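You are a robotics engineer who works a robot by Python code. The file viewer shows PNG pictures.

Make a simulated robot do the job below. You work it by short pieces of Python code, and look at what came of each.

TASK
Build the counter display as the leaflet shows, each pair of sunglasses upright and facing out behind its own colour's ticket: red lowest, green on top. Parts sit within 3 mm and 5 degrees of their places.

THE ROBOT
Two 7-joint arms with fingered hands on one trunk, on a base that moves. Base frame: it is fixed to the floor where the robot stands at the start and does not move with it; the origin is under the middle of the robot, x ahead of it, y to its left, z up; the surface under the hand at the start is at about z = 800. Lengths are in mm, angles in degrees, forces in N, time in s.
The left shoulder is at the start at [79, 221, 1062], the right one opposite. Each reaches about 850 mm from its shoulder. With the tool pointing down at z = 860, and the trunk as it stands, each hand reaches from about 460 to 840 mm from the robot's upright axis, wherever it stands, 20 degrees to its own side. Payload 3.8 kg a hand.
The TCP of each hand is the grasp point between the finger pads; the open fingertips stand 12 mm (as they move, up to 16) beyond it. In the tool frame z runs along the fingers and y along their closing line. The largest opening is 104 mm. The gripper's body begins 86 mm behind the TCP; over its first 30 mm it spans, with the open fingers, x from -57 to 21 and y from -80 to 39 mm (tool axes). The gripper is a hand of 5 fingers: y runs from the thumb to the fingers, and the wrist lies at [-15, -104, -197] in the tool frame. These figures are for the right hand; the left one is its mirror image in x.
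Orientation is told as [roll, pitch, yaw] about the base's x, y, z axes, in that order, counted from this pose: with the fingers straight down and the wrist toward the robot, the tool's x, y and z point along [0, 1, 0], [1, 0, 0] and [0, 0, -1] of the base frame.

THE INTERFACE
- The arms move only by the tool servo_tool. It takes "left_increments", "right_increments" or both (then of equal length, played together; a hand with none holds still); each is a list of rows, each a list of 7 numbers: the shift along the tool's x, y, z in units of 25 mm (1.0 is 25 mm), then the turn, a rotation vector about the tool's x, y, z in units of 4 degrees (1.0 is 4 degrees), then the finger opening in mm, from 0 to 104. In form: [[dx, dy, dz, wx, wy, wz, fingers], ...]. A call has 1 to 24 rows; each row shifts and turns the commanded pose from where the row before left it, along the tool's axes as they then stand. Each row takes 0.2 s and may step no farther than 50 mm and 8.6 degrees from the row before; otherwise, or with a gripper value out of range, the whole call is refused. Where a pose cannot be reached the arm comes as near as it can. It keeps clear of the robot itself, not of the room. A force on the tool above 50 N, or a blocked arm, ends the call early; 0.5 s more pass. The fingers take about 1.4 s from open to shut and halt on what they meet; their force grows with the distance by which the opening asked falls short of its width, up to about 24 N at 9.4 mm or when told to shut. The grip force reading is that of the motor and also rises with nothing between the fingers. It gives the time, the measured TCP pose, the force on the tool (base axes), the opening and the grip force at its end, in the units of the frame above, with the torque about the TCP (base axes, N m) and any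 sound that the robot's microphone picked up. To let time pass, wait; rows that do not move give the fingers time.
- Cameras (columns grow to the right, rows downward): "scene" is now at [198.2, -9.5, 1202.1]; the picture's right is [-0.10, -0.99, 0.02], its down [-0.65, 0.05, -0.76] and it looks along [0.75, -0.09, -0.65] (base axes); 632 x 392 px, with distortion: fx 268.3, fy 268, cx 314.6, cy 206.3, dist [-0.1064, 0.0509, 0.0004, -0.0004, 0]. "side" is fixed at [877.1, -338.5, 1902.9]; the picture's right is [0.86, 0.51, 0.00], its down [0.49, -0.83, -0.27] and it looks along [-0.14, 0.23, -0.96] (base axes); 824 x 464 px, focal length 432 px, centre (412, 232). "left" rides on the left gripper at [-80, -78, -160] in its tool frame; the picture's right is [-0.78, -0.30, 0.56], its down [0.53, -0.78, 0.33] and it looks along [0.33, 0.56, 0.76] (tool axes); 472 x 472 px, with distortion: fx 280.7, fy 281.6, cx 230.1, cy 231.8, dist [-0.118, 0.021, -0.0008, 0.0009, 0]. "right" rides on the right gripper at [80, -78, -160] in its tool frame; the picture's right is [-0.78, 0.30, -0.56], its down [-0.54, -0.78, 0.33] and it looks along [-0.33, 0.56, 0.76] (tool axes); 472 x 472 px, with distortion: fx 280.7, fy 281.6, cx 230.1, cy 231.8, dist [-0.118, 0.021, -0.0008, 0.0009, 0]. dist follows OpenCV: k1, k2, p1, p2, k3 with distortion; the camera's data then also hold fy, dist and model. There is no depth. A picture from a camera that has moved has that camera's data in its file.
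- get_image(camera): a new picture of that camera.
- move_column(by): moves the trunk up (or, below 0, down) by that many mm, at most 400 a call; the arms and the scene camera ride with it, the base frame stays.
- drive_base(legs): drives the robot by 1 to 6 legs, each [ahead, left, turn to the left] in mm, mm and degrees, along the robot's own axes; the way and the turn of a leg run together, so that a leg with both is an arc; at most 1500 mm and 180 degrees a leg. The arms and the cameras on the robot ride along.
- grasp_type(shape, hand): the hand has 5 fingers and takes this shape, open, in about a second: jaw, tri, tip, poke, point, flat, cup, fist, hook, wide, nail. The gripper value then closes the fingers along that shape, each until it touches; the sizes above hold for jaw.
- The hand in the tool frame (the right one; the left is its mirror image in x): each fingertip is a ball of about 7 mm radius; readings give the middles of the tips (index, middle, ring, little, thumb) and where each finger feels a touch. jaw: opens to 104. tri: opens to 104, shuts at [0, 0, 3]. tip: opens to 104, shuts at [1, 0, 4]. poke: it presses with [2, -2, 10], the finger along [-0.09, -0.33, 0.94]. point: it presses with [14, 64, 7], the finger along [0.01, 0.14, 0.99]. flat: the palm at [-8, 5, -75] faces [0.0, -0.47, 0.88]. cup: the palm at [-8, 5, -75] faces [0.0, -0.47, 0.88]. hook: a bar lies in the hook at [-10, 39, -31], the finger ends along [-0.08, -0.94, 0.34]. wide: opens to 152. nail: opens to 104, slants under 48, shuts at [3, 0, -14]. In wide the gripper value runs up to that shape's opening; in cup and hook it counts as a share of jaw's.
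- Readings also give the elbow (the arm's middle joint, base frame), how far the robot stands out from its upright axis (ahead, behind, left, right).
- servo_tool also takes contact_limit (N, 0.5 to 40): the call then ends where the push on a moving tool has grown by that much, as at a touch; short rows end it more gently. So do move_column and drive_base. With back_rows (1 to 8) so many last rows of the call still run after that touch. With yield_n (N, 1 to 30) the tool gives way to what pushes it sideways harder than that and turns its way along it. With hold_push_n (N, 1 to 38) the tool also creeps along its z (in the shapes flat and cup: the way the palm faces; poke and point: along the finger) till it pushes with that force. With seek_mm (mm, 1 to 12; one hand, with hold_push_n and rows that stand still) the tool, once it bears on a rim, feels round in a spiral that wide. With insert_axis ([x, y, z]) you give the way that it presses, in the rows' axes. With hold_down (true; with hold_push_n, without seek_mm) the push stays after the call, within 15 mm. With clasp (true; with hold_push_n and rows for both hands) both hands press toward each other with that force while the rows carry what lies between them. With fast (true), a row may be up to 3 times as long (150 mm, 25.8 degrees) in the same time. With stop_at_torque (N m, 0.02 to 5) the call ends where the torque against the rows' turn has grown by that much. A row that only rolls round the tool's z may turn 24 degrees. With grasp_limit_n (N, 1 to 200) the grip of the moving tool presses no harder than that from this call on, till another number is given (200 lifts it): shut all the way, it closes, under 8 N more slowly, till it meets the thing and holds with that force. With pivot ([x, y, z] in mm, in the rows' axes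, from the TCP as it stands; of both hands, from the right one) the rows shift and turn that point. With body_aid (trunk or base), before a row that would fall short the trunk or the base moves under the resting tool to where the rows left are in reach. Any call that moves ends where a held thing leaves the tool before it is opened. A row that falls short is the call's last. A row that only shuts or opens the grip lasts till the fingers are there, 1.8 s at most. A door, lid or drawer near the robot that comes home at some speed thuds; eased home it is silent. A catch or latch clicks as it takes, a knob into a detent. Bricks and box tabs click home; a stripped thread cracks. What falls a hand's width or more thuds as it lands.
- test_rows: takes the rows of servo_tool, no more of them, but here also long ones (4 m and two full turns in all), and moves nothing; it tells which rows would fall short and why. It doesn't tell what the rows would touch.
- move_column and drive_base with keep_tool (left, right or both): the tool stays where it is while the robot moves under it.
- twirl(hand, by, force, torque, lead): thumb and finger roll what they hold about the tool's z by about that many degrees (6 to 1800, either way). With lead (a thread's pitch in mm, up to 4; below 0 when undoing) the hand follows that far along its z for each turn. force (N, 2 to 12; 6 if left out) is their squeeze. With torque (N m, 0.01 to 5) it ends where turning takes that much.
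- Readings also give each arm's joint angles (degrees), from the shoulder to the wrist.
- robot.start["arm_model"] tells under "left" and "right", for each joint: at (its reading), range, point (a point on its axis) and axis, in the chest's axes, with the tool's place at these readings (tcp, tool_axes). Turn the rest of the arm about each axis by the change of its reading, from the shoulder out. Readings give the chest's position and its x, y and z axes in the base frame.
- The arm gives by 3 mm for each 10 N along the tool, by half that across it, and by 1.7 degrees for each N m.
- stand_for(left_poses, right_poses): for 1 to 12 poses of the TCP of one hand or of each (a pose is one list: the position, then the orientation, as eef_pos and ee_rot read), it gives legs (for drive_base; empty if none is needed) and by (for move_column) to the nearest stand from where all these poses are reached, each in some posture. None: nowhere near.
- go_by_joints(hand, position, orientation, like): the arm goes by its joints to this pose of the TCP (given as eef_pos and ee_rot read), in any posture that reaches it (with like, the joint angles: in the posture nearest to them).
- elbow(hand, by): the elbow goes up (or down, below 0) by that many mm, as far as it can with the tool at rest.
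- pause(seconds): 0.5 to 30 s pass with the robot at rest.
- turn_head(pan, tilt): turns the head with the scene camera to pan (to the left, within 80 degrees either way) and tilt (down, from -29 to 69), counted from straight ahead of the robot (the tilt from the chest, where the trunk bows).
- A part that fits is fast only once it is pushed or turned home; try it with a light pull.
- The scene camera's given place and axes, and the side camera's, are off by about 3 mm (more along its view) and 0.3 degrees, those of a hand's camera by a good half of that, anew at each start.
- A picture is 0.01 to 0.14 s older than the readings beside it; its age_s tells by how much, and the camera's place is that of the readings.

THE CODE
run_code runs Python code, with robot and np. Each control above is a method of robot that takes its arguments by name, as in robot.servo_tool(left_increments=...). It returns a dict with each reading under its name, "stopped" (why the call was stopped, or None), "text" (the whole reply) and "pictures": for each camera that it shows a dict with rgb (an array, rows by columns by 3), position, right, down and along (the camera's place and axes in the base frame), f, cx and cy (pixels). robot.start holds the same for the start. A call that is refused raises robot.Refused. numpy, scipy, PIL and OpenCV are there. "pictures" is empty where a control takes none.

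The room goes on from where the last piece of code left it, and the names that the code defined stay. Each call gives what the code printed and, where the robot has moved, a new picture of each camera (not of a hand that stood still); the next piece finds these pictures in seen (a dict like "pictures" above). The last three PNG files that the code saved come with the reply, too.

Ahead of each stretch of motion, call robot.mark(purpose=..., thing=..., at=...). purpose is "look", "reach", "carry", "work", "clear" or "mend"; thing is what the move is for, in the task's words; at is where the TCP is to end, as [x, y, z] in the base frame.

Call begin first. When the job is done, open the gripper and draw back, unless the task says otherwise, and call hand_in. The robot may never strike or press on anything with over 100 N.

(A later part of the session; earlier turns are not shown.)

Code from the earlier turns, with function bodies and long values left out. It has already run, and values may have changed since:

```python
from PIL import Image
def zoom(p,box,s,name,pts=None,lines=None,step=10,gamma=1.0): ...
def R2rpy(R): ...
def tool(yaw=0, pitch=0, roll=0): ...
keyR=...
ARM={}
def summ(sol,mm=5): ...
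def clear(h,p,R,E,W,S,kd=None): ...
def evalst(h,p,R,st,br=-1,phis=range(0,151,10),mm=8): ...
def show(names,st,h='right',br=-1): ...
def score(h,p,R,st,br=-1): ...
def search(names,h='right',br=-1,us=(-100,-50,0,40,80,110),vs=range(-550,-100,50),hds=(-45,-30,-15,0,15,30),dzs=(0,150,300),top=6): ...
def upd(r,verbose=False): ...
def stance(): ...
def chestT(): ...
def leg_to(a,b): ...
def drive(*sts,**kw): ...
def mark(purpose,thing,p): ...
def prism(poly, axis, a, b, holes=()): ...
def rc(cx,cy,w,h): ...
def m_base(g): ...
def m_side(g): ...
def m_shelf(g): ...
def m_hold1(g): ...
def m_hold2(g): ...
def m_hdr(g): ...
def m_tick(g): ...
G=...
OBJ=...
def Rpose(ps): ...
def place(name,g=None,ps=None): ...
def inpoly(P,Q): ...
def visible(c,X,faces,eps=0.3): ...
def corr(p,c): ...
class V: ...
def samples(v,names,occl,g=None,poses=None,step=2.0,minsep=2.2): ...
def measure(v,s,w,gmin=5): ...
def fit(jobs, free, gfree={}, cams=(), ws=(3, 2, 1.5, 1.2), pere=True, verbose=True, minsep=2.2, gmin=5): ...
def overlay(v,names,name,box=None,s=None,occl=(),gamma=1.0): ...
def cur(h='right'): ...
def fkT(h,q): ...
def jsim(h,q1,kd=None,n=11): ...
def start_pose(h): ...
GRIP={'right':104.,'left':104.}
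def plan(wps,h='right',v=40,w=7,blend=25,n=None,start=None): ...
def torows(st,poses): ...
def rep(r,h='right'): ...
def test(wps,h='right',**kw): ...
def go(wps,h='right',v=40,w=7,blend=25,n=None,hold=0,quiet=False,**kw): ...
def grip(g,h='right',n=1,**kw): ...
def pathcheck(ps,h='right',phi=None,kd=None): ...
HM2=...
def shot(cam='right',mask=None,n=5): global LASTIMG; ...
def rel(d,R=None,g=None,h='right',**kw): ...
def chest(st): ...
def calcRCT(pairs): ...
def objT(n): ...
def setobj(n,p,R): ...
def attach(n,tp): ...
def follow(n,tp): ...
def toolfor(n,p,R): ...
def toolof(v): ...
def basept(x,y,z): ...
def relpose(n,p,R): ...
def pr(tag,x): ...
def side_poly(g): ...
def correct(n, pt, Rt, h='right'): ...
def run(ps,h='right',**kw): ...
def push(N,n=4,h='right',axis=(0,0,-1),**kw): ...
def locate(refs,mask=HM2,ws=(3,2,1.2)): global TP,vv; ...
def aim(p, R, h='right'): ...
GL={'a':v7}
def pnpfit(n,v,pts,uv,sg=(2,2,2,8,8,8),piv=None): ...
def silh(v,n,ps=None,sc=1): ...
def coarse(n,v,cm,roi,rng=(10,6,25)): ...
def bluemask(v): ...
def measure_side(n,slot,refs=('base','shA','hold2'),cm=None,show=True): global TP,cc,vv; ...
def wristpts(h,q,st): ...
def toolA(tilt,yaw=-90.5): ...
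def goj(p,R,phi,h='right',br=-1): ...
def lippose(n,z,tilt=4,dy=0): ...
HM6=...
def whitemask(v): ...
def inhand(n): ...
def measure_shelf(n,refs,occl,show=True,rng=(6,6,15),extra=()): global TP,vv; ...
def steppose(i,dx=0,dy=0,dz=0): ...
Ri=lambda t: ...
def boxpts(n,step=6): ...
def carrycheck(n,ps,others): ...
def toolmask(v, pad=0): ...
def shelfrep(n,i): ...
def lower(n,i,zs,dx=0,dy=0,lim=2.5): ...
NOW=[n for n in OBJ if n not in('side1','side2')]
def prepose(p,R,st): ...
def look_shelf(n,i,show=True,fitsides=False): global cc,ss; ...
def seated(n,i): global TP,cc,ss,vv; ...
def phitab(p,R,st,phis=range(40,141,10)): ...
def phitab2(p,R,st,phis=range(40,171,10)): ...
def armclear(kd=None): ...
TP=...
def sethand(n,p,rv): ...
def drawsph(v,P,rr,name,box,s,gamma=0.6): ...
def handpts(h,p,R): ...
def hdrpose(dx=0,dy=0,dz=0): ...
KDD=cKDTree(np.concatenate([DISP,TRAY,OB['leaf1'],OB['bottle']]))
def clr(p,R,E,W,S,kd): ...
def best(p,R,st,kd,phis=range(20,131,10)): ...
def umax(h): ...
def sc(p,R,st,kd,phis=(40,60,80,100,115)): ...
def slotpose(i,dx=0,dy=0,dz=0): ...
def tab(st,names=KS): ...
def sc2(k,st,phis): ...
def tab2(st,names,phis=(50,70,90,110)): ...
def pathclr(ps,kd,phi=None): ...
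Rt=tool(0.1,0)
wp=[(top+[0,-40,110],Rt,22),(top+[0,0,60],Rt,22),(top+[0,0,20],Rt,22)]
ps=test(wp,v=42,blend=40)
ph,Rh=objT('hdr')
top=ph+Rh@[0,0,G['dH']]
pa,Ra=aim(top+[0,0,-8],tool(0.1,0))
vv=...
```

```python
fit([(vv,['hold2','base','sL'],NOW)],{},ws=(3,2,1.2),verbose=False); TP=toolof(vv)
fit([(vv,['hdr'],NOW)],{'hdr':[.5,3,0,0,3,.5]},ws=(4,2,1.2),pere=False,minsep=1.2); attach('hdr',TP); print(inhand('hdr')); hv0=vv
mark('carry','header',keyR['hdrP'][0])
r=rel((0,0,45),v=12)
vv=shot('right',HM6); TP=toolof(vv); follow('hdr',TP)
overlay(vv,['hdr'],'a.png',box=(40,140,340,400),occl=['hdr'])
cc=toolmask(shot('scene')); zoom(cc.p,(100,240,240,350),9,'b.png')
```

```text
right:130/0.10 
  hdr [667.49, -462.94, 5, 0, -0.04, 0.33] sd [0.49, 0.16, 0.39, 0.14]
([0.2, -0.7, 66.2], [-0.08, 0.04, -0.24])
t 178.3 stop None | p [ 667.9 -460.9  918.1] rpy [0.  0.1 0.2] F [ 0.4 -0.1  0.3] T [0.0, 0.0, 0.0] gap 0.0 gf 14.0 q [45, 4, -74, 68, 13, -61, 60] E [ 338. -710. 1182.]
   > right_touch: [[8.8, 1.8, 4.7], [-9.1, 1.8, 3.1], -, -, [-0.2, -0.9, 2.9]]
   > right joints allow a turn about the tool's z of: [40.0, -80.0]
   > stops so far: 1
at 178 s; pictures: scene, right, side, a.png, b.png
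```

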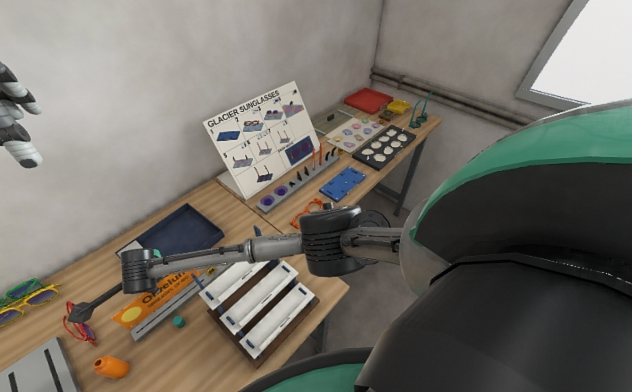

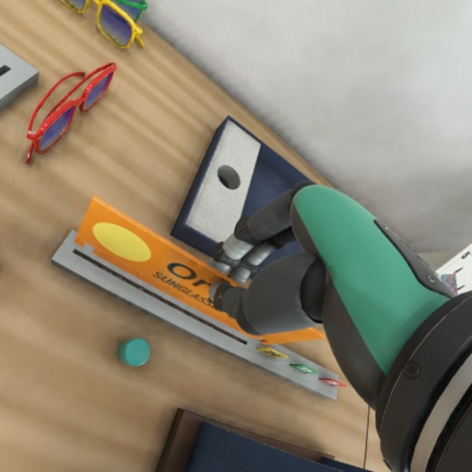

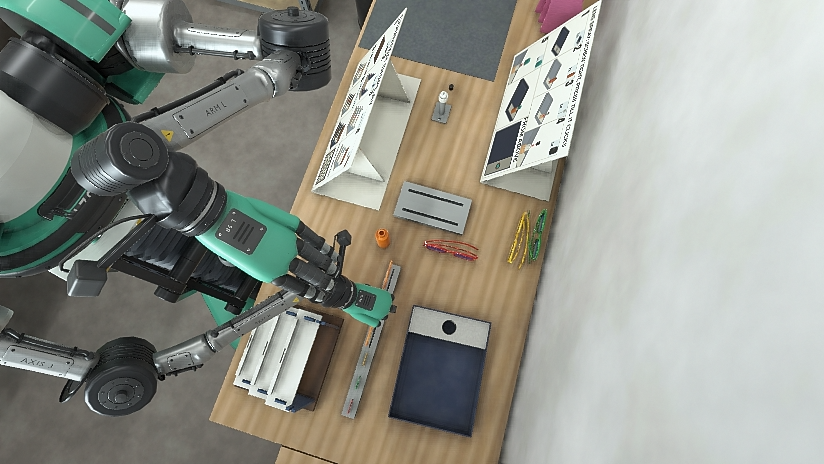

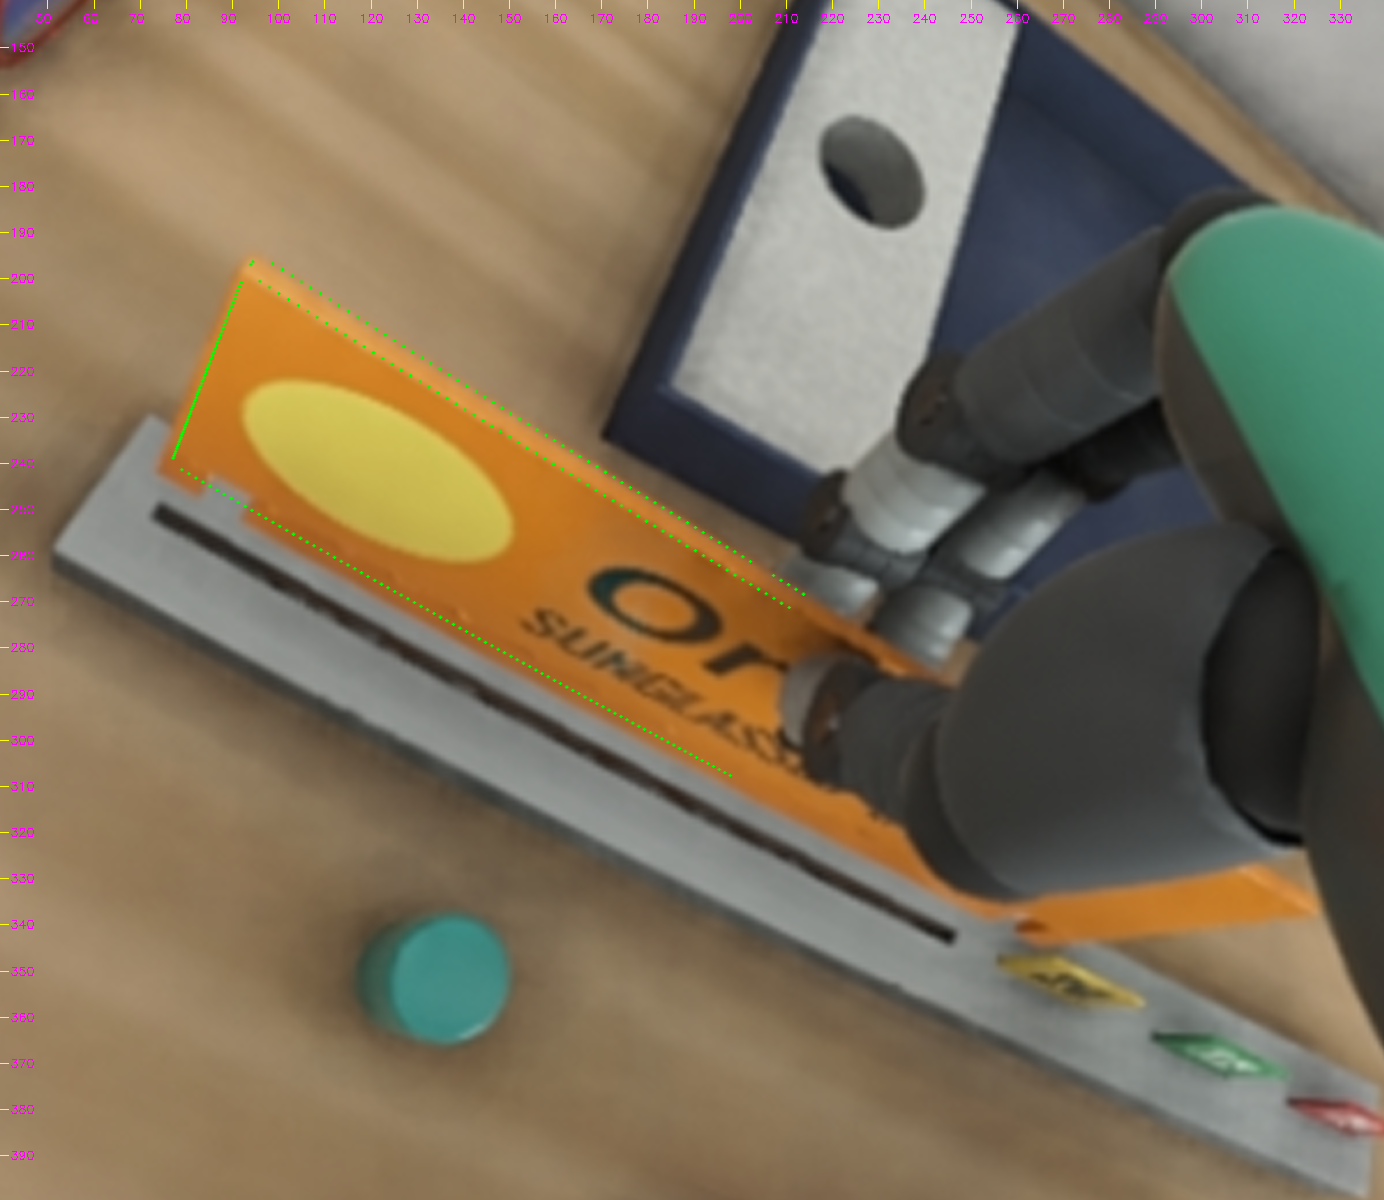

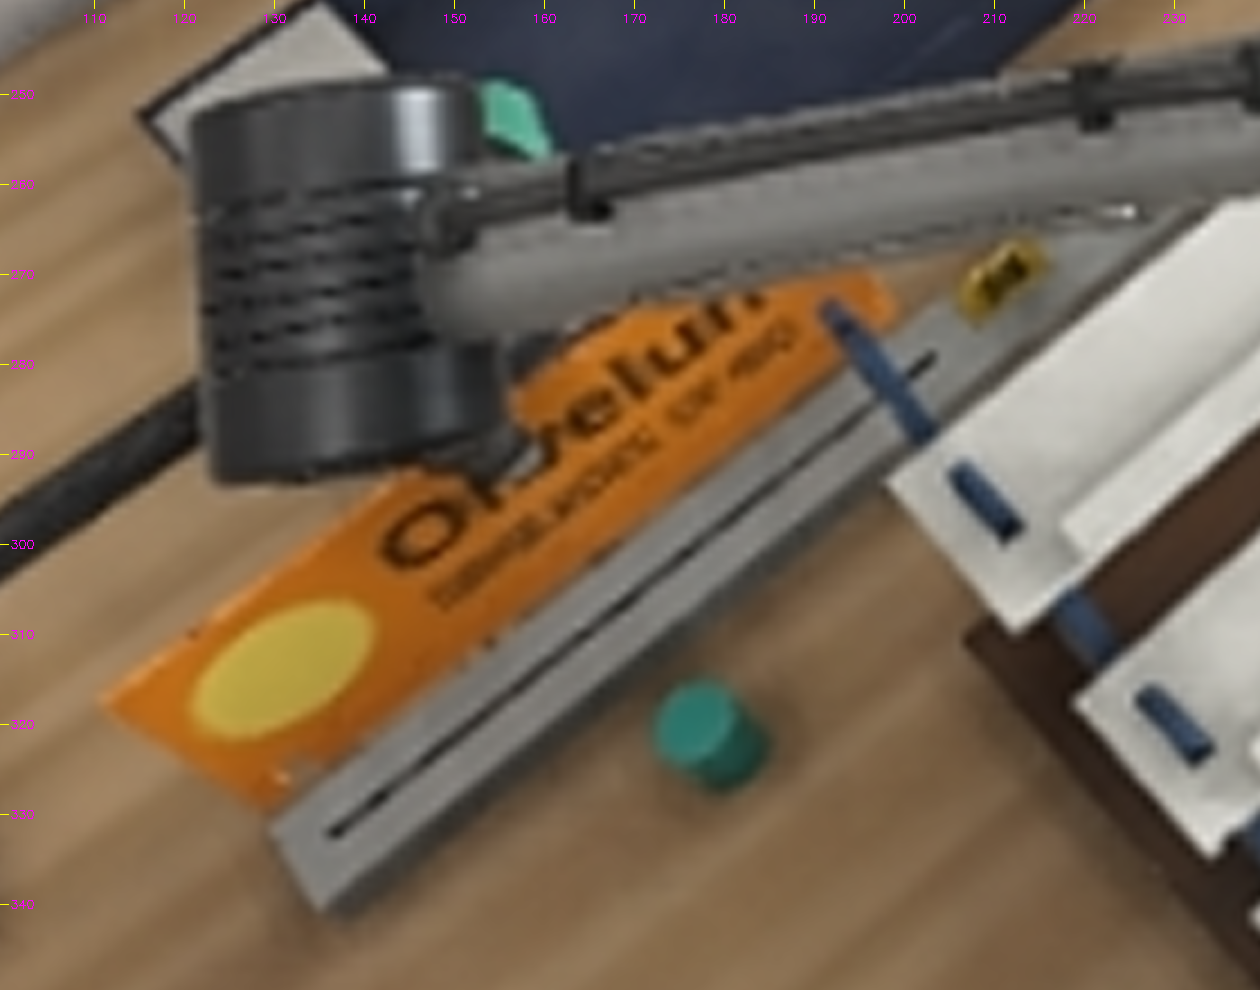

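```python
def m_hdr(g):
    a=g['dL']/2; c=g['dnc']; w=g['dnw']/2; d=g['dnd']; H=g['dH']
    return prism([(-a,0),(-c-w,0),(-c-w,d),(-c+w,d),(-c+w,0),(c-w,0),(c-w,d),(c+w,d),(c+w,0),(a,0),(a,H),(-a,H)],0,-g['dt']/2,g['dt']/2)
OBJ['hdr'][0]=m_hdr; G.update(dnc=88,dnw=9,dnd=12); q,S=objT('hdr'); G['dH']+=2.5; setobj('hdr',q-S@[0,0,2.5],S)
def outline(v,poly,name,box,s=4):
    zoom(v.p,box,s,name,pts=np.array(poly))
print(np.array(HM6).round().tolist())
HM7=np.array([(206,262),(212,238),(232,212),(288,180),(330,180),(472,280),(472,472),(378,472),(372,395),(330,345),(325,327),(290,333),(255,338),(232,322),(208,308),(206,288),(216,279)])
vv.masks=[HM7]
fit([(vv,['hold2','base','sL'],NOW),(cc,['hold2','base','shA','shB','shC'],NOW)],{},ws=(3,2,1.2)); TP=toolof(vv)
ss=toolmask(shot('side'))
fit([(vv,['hdr'],NOW),(cc,['hdr'],NOW)],{'hdr':[.5,2,1,2,3,2]},gfree={'dH':3,'dnc':1,'dnw':2,'dnd':3,'dL':1,'dt':.3},ws=(4,3,2,1.5,1.2),pere=False,minsep=1.2)
attach('hdr',TP); print(inhand('hdr'))
overlay(vv,['hdr'],'a.png',box=(60,180,340,360),occl=NOW); overlay(cc,['hdr'],'b.png',occl=NOW)
```

```text
[[197.0, 305.0], [203.0, 285.0], [215.0, 268.0], [203.0, 262.0], [212.0, 240.0], [238.0, 205.0], [300.0, 178.0], [345.0, 185.0], [472.0, 285.0], [472.0, 472.0], [372.0, 472.0], [370.0, 390.0], [318.0, 345.0], [255.0, 352.0], [208.0, 332.0]]
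right:523/0.14 scene:351/0.13 
right:285/0.13 scene:11/0.19 
  hdr [665.93, -461.47, 46.97, -0.74, 1.71, 0.26] sd [0.25, 0.32, 0.76, 0.4, 0.37, 0.18]
  {'dH': 77.0, 'dnc': 88.89, 'dnw': 8.05, 'dnd': 12.32, 'dL': 200.18, 'dt': 3.08}
([0.3, -1.7, 69.2], [1.48, -0.76, -0.16])
at 178 s; pictures: a.png, b.png
```

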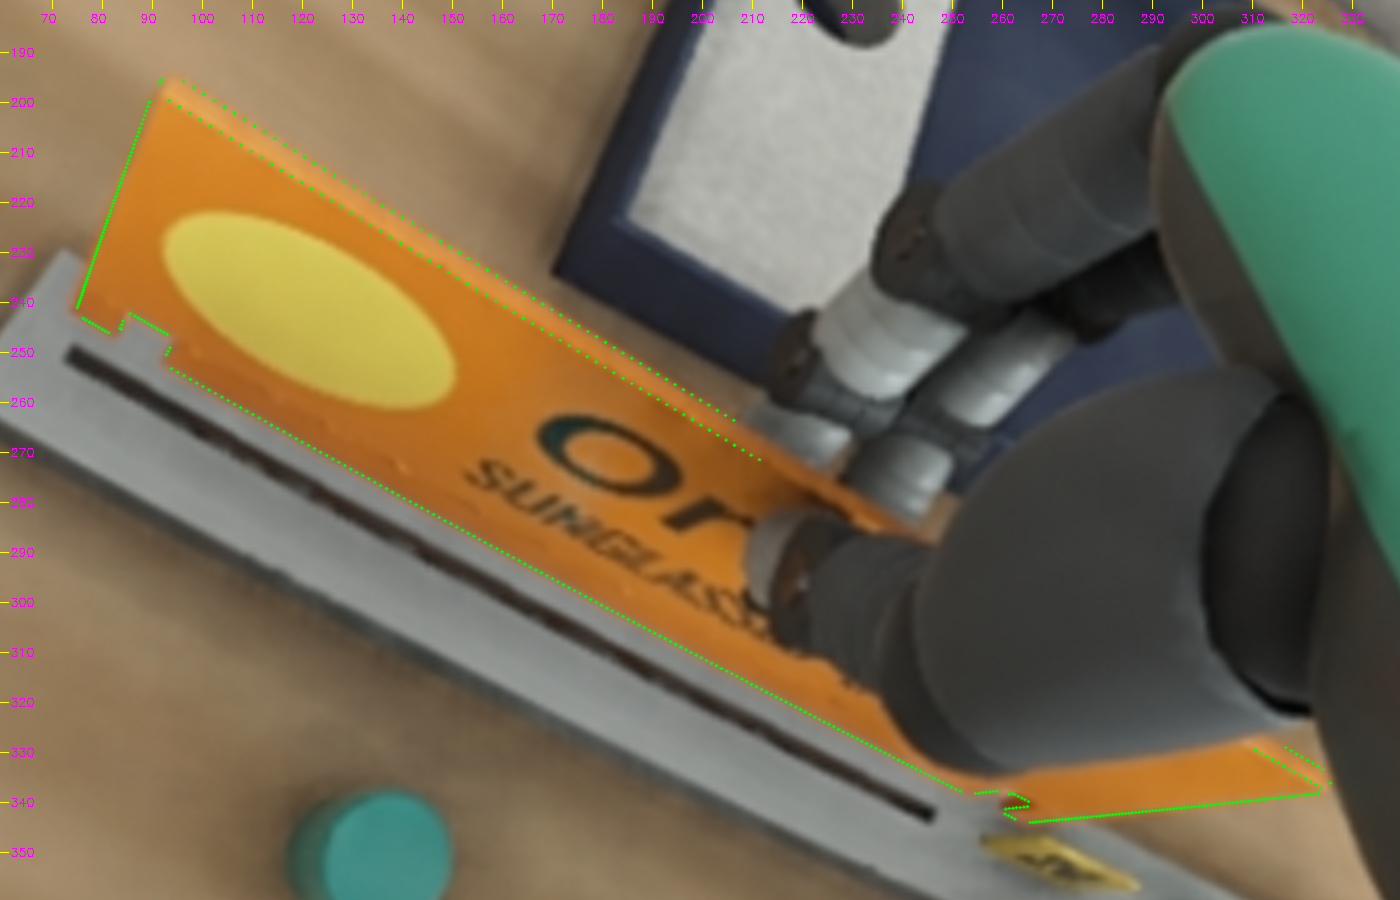

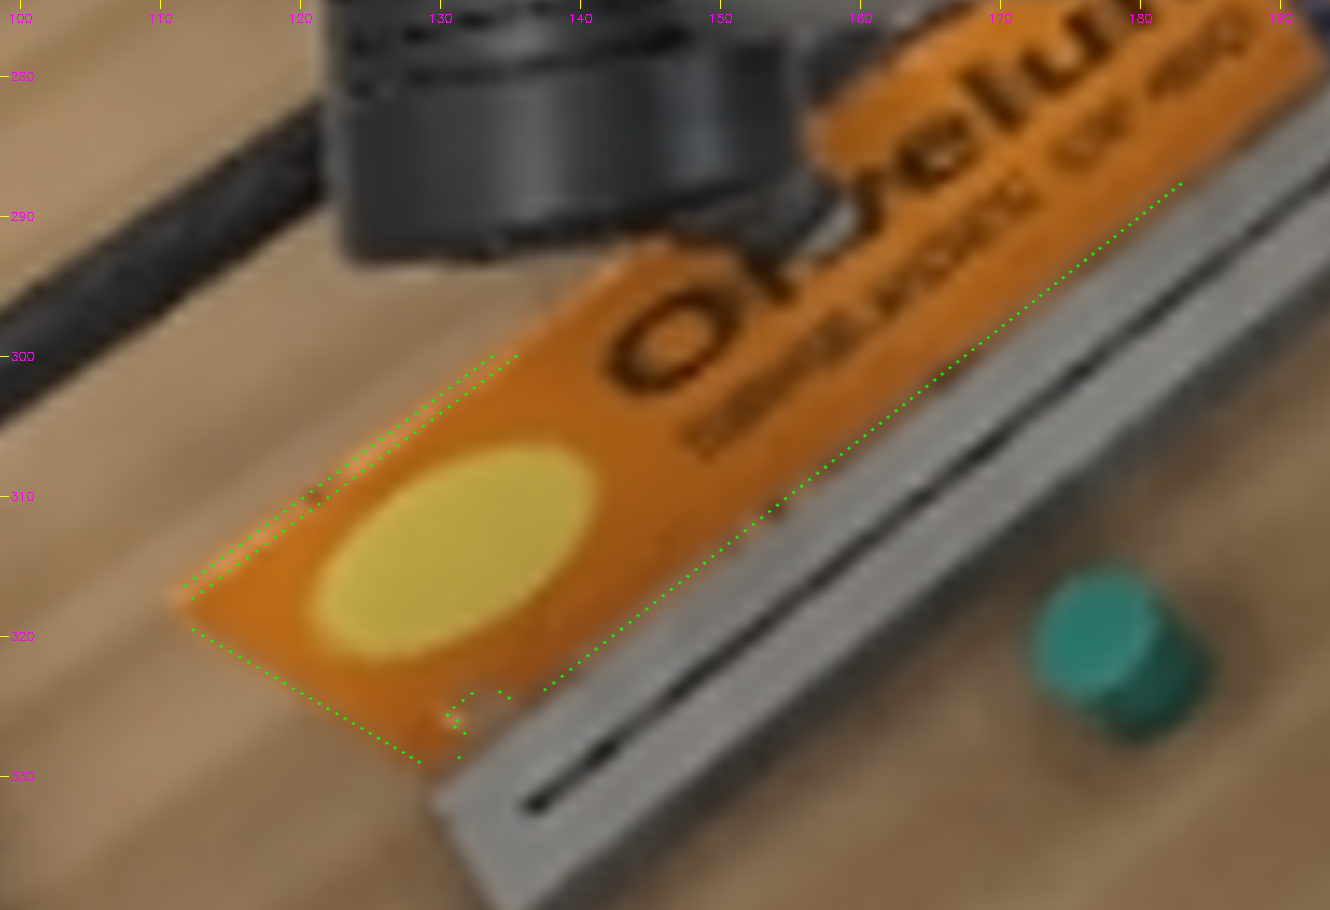

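```python
G['dnc']=88.3
def hdrpose(dx=0,dy=0,dz=0):
    # dz: height of the header's lower edge above the posts' tops
    pL,RL=objT('sL'); pR,RR=objT('sR'); t=np.array([G['nc'],0,G['sH']])
    a=pL+RL@t; b=pR+RR@t; y=(a-b); y[2]=0; y/=np.linalg.norm(y); R=np.c_[np.cross(y,[0,0,1.]),y,[0,0,1.]]
    return (a+b)/2+R@np.array([dx,dy,dz]),R
ph,Rh=toolfor('hdr',*hdrpose(0,0,12)); print(ph,R2rpy(Rh)); g=GRIP['right']; p0,R0=start_pose('right')
wp=[(p0+[0,-10,40],R0,g),(np.array([655,-590,1080]),Rh,g),(ph+[10,0,8],Rh,g),(ph,Rh,g)]
ps=test(wp,v=32,blend=40); carrycheck('hdr',ps,['sL','sR','shC']); pathclr(ps,KDD)
```

```text
[ 572.2 -630.2 1076.3] [ 0.8 -1.5  0.2]
12 rows: every row is in reach
held clearance [52, 68, 82, 80, 78, 75, 72, 62, 42, 21, 14, 12]
hand,arm,margin [(48, 115, 29), (54, 134, 32), (50, 154, 36), (54, 174, 40), (69, 195, 43), (88, 218, 41), (111, 237, 40), (128, 249, 38), (137, 258, 33), (129, 266, 26), (122, 269, 23), (118, 270, 21)]
at 178 s; pictures: scene, side
```

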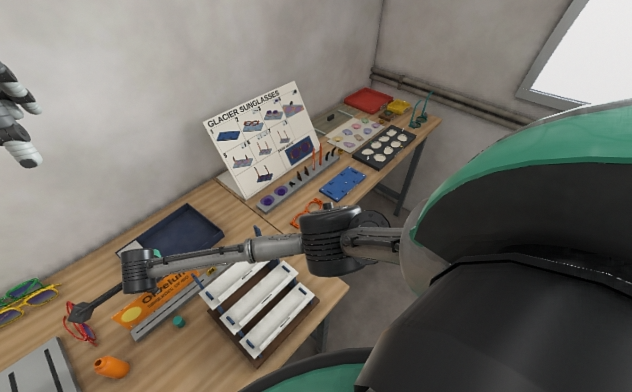

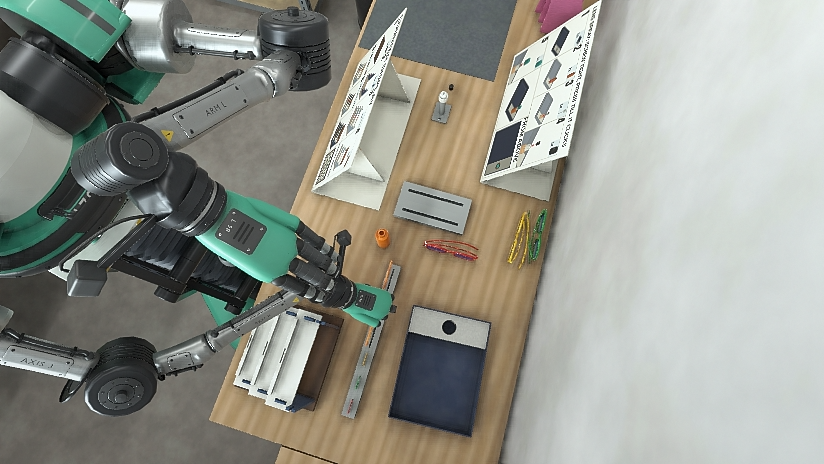

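```python
r=go(wp,v=32,blend=40)
def hdrrep():
    b,B=hdrpose(); pr('rel',relpose('hdr',b,B)); q,S=objT('hdr')
    print('notch mouths L,R:',[(B.T@(q+S@np.array([0,s*88,0])-b)-[0,s*88,0]).round(2).tolist() for s in(1,-1)],' notch tops:',[(B.T@(q+S@np.array([0,s*88,G['dnd']])-b)-[0,s*88,0]).round(2).tolist() for s in(1,-1)])
DS=['base','sL','sR','shA','shB','shC','hold2']
vv=shot('right',HM7); TP=toolof(vv); follow('hdr',TP)
ss=toolmask(shot('side')); cc=toolmask(shot('scene')); ll=shot('left',np.array([(0,290),(150,172),(235,190),(235,240),(180,255),(290,350),(285,395),(130,335),(80,472),(0,472)]))
overlay(vv,['hdr','sL','sR','shC'],'a.png',box=(0,150,400,472),occl=NOW); overlay(ss,['hdr','sL','sR','shC'],'b.png',occl=NOW); overlay(ll,['hdr','sL','sR','shC'],'c.png',occl=NOW)
```

```text
t 181.0 stop None | p [ 569.7 -628.2 1077.8] rpy [ 0.8 -1.6  0.1] F [-0.3 -0.1 -0.7] T [-0.02, -0.04, 0.02] gap 0.0 gf 14.4 q [44, 47, -61, 123, 30, -77, 57] E [ 253. -900. 1232.]
   > right_touch: [[9.2, 2.3, 4.3], [-8.5, 1.8, 2.7], -, -, [0.5, -0.9, 3.1]]
   > right joints allow a turn about the tool's z of: [50.0, -220.0]
   > stops so far: 1
at 181 s; pictures: scene, right, side, a.png, b.png, c.png
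```

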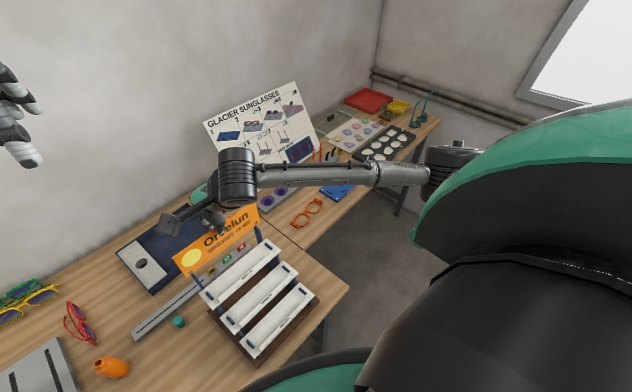

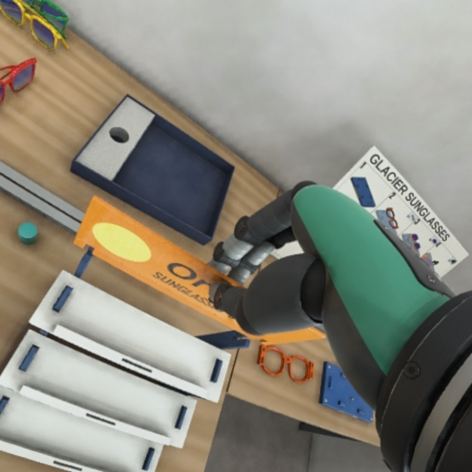

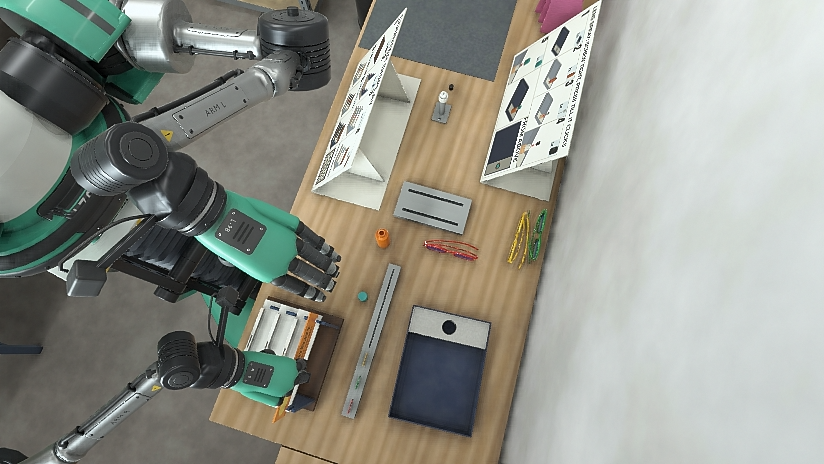

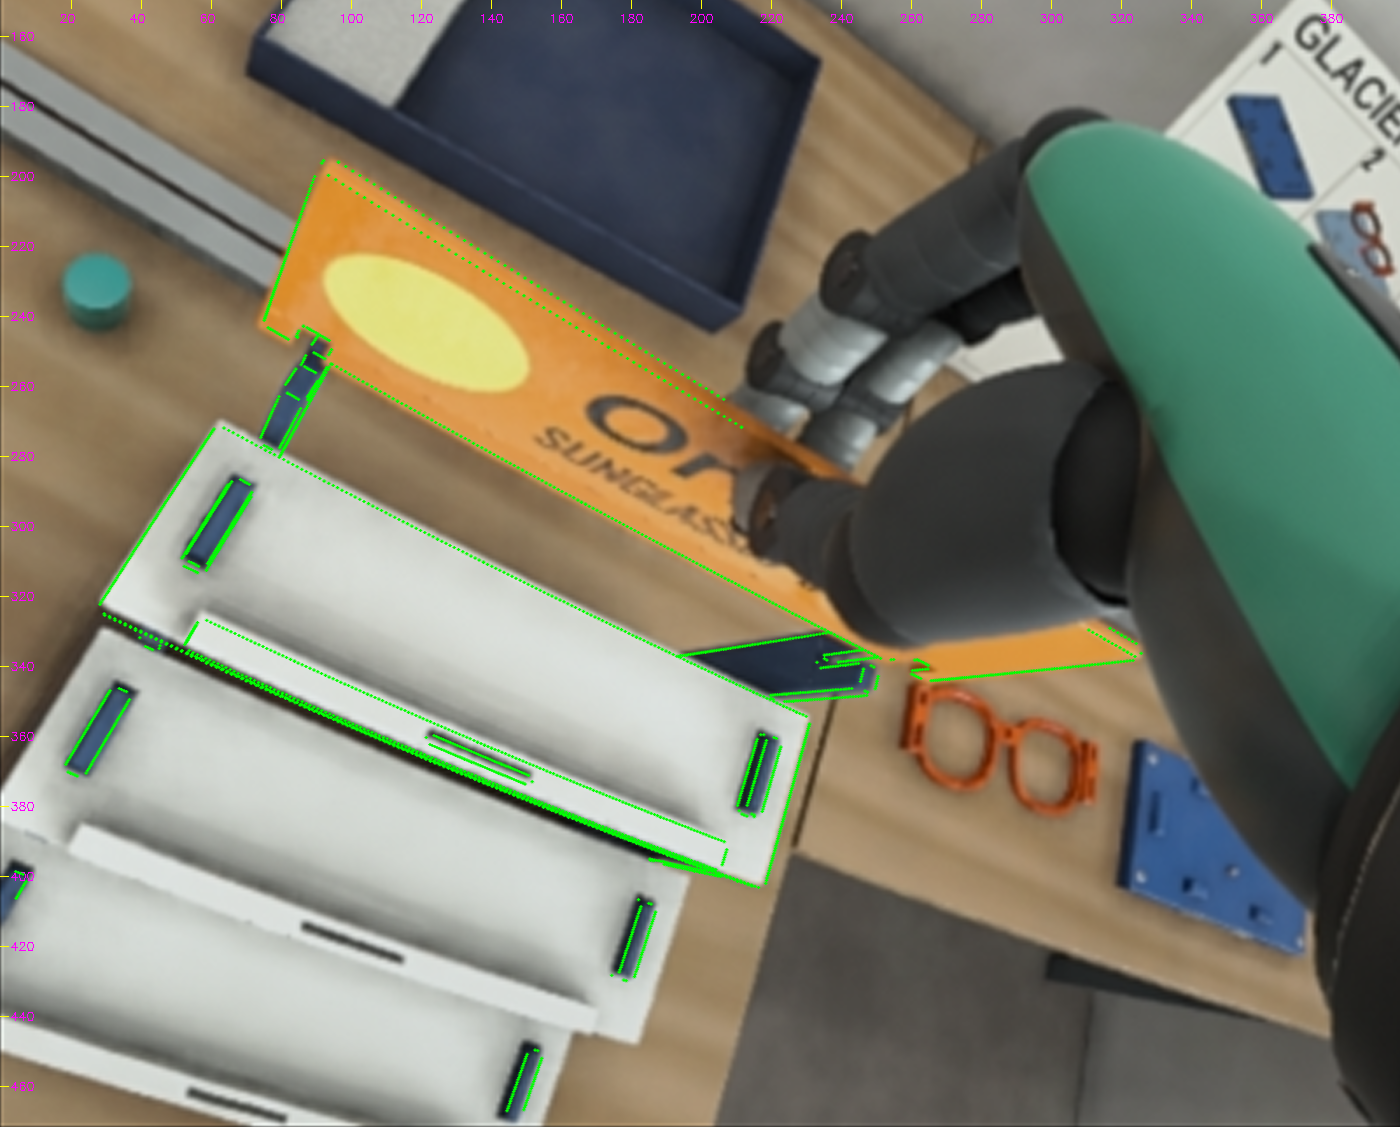

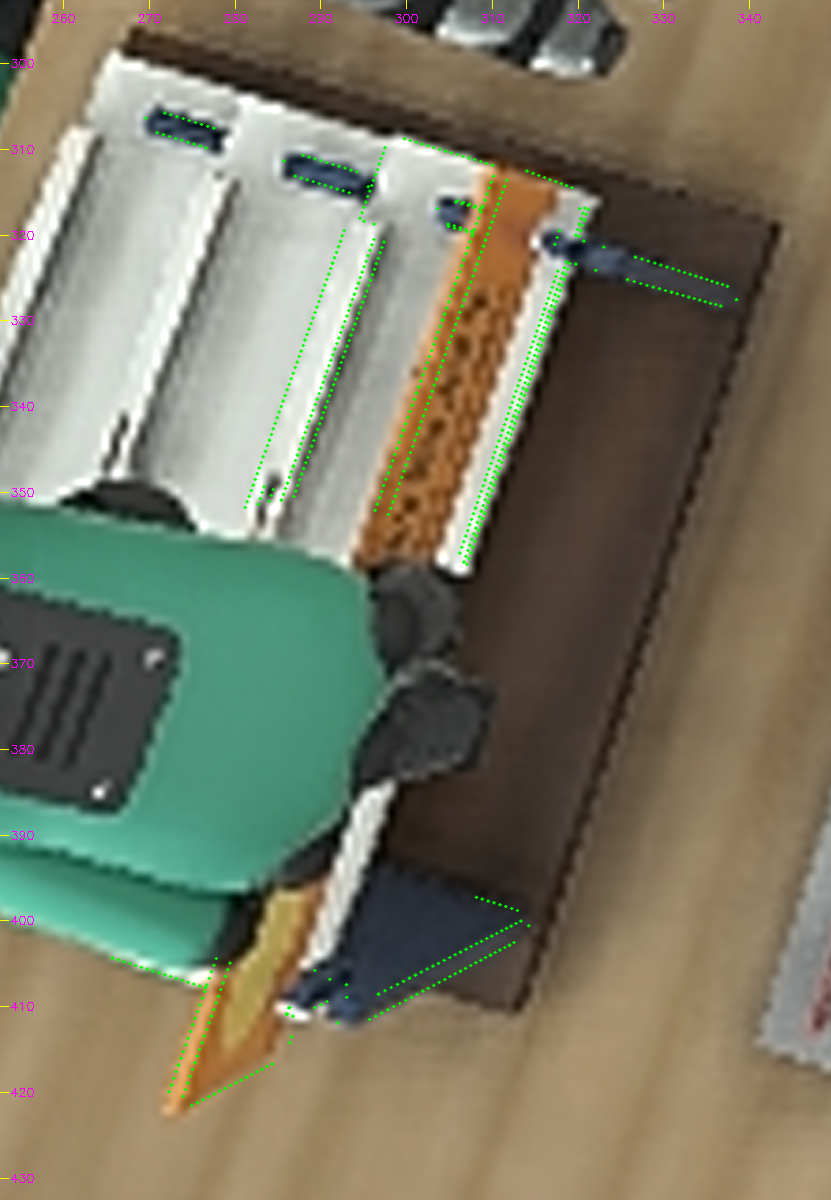

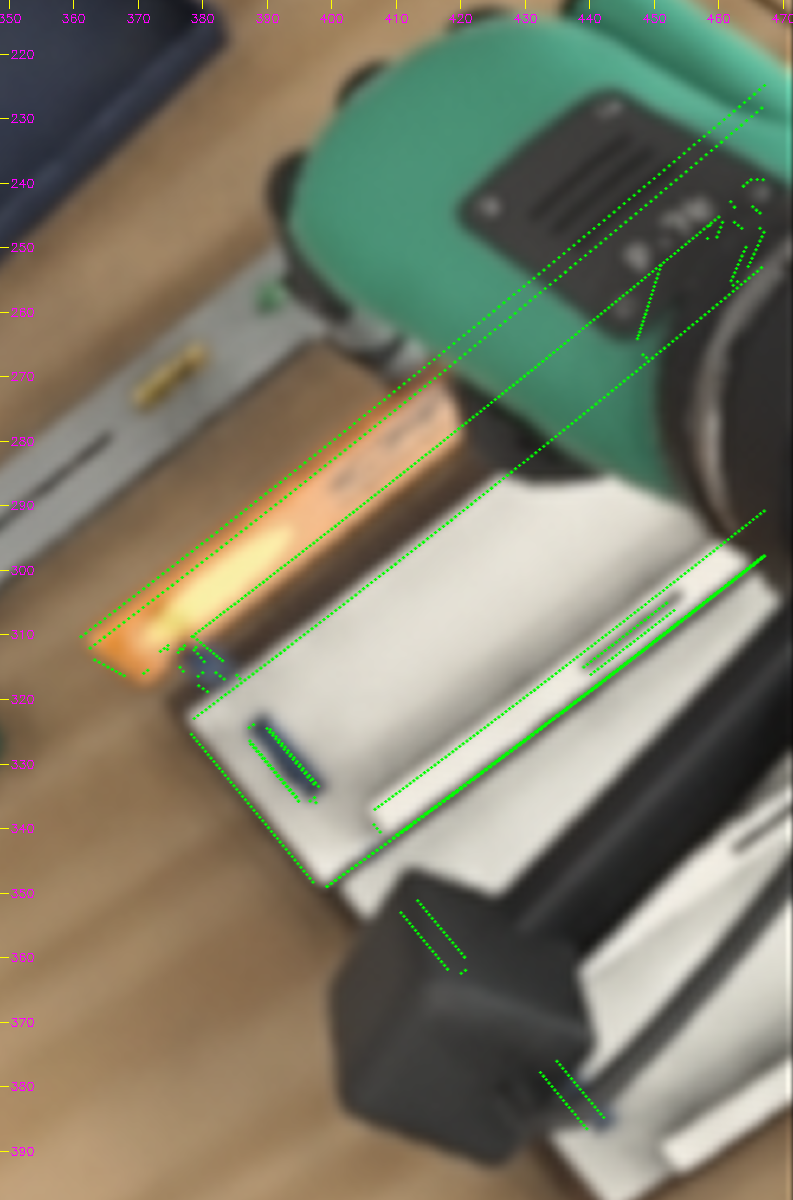

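```python
def look_hdr(show=True,gfree={}):
    global vv,ss,cc,TP
    vv=shot('right',HM7); TP=toolof(vv); follow('hdr',TP); ss=toolmask(shot('side')); cc=toolmask(shot('scene'))
    fit([(vv,DS,NOW),(cc,DS,NOW)],{},ws=(3,2,1.2),verbose=False); TP=toolof(vv); follow('hdr',TP)
    fit([(vv,['hdr'],NOW)],{'hdr':[1,1,.5,2,2,2]},ws=(3,2,1.2),pere=False,minsep=1.2); hdrrep()
    fit([(vv,['hdr'],NOW),(ss,['hdr'],NOW),(cc,['hdr'],NOW)],{'hdr':[1,1,1,2,2,2]},gfree=gfree,ws=(2,1.5,1.2),pere=False,minsep=1.2); attach('hdr',TP); hdrrep(); print('in hand',inhand('hdr'),vv.e.round(2).tolist())
    if show:
        overlay(vv,['hdr','sL','sR'],'a.png',box=(60,215,130,290),occl=NOW,s=12,gamma=0.7); a=Image.open('a.png').copy()
        overlay(vv,['hdr','sL','sR'],'a.png',box=(215,310,285,385),occl=NOW,s=12,gamma=0.7); b=Image.open('a.png').copy()
        im=Image.new('RGB',(a.width*2,a.height)); im.paste(a,(0,0)); im.paste(b,(a.width,0)); im.save('a.png')
        overlay(ss,['hdr','sL','sR','shC'],'b.png',occl=NOW); overlay(cc,['hdr','sL','sR','shC'],'c.png',occl=NOW)
look_hdr(gfree={'dH':1.5,'dnc':.5,'dnw':1,'dnd':1,'dL':.5})
```

```text
right:253/0.16 
  hdr [568.32, -627.63, 207.19, 0.56, 0.4, 0.47] sd [0.15, 0.18, 0.39, 0.28, 0.11, 0.13]
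rel [-3.89, 1.4, 13.99] [0.56, 0.4, 0.13]
notch mouths L,R: [[-4.09, 1.4, 14.85], [-3.69, 1.41, 13.13]]  notch tops: [[-4.0, 1.28, 27.17], [-3.6, 1.29, 25.45]]
right:248/0.11 side:69/0.33 scene:81/0.25 
  hdr [567.55, -627.55, 209.48, 1.13, 0.94, 0.78] sd [0.18, 0.18, 0.48, 0.18, 0.19, 0.09]
  {'dH': 74.89, 'dnc': 88.33, 'dnw': 7.61, 'dnd': 12.35, 'dL': 200.39}
rel [-4.66, 1.49, 16.28] [1.13, 0.94, 0.45]
notch mouths L,R: [[-5.32, 1.47, 18.02], [-4.0, 1.51, 14.54]]  notch tops: [[-5.12, 1.22, 30.37], [-3.8, 1.26, 26.89]]
in hand ([0.6, -3.4, 66.6], [2.6, 0.29, -0.68]) [0.43, 1.09, -1.08, -0.02, 0.04, 0.03]
at 181 s; pictures: a.png, b.png, c.png
```

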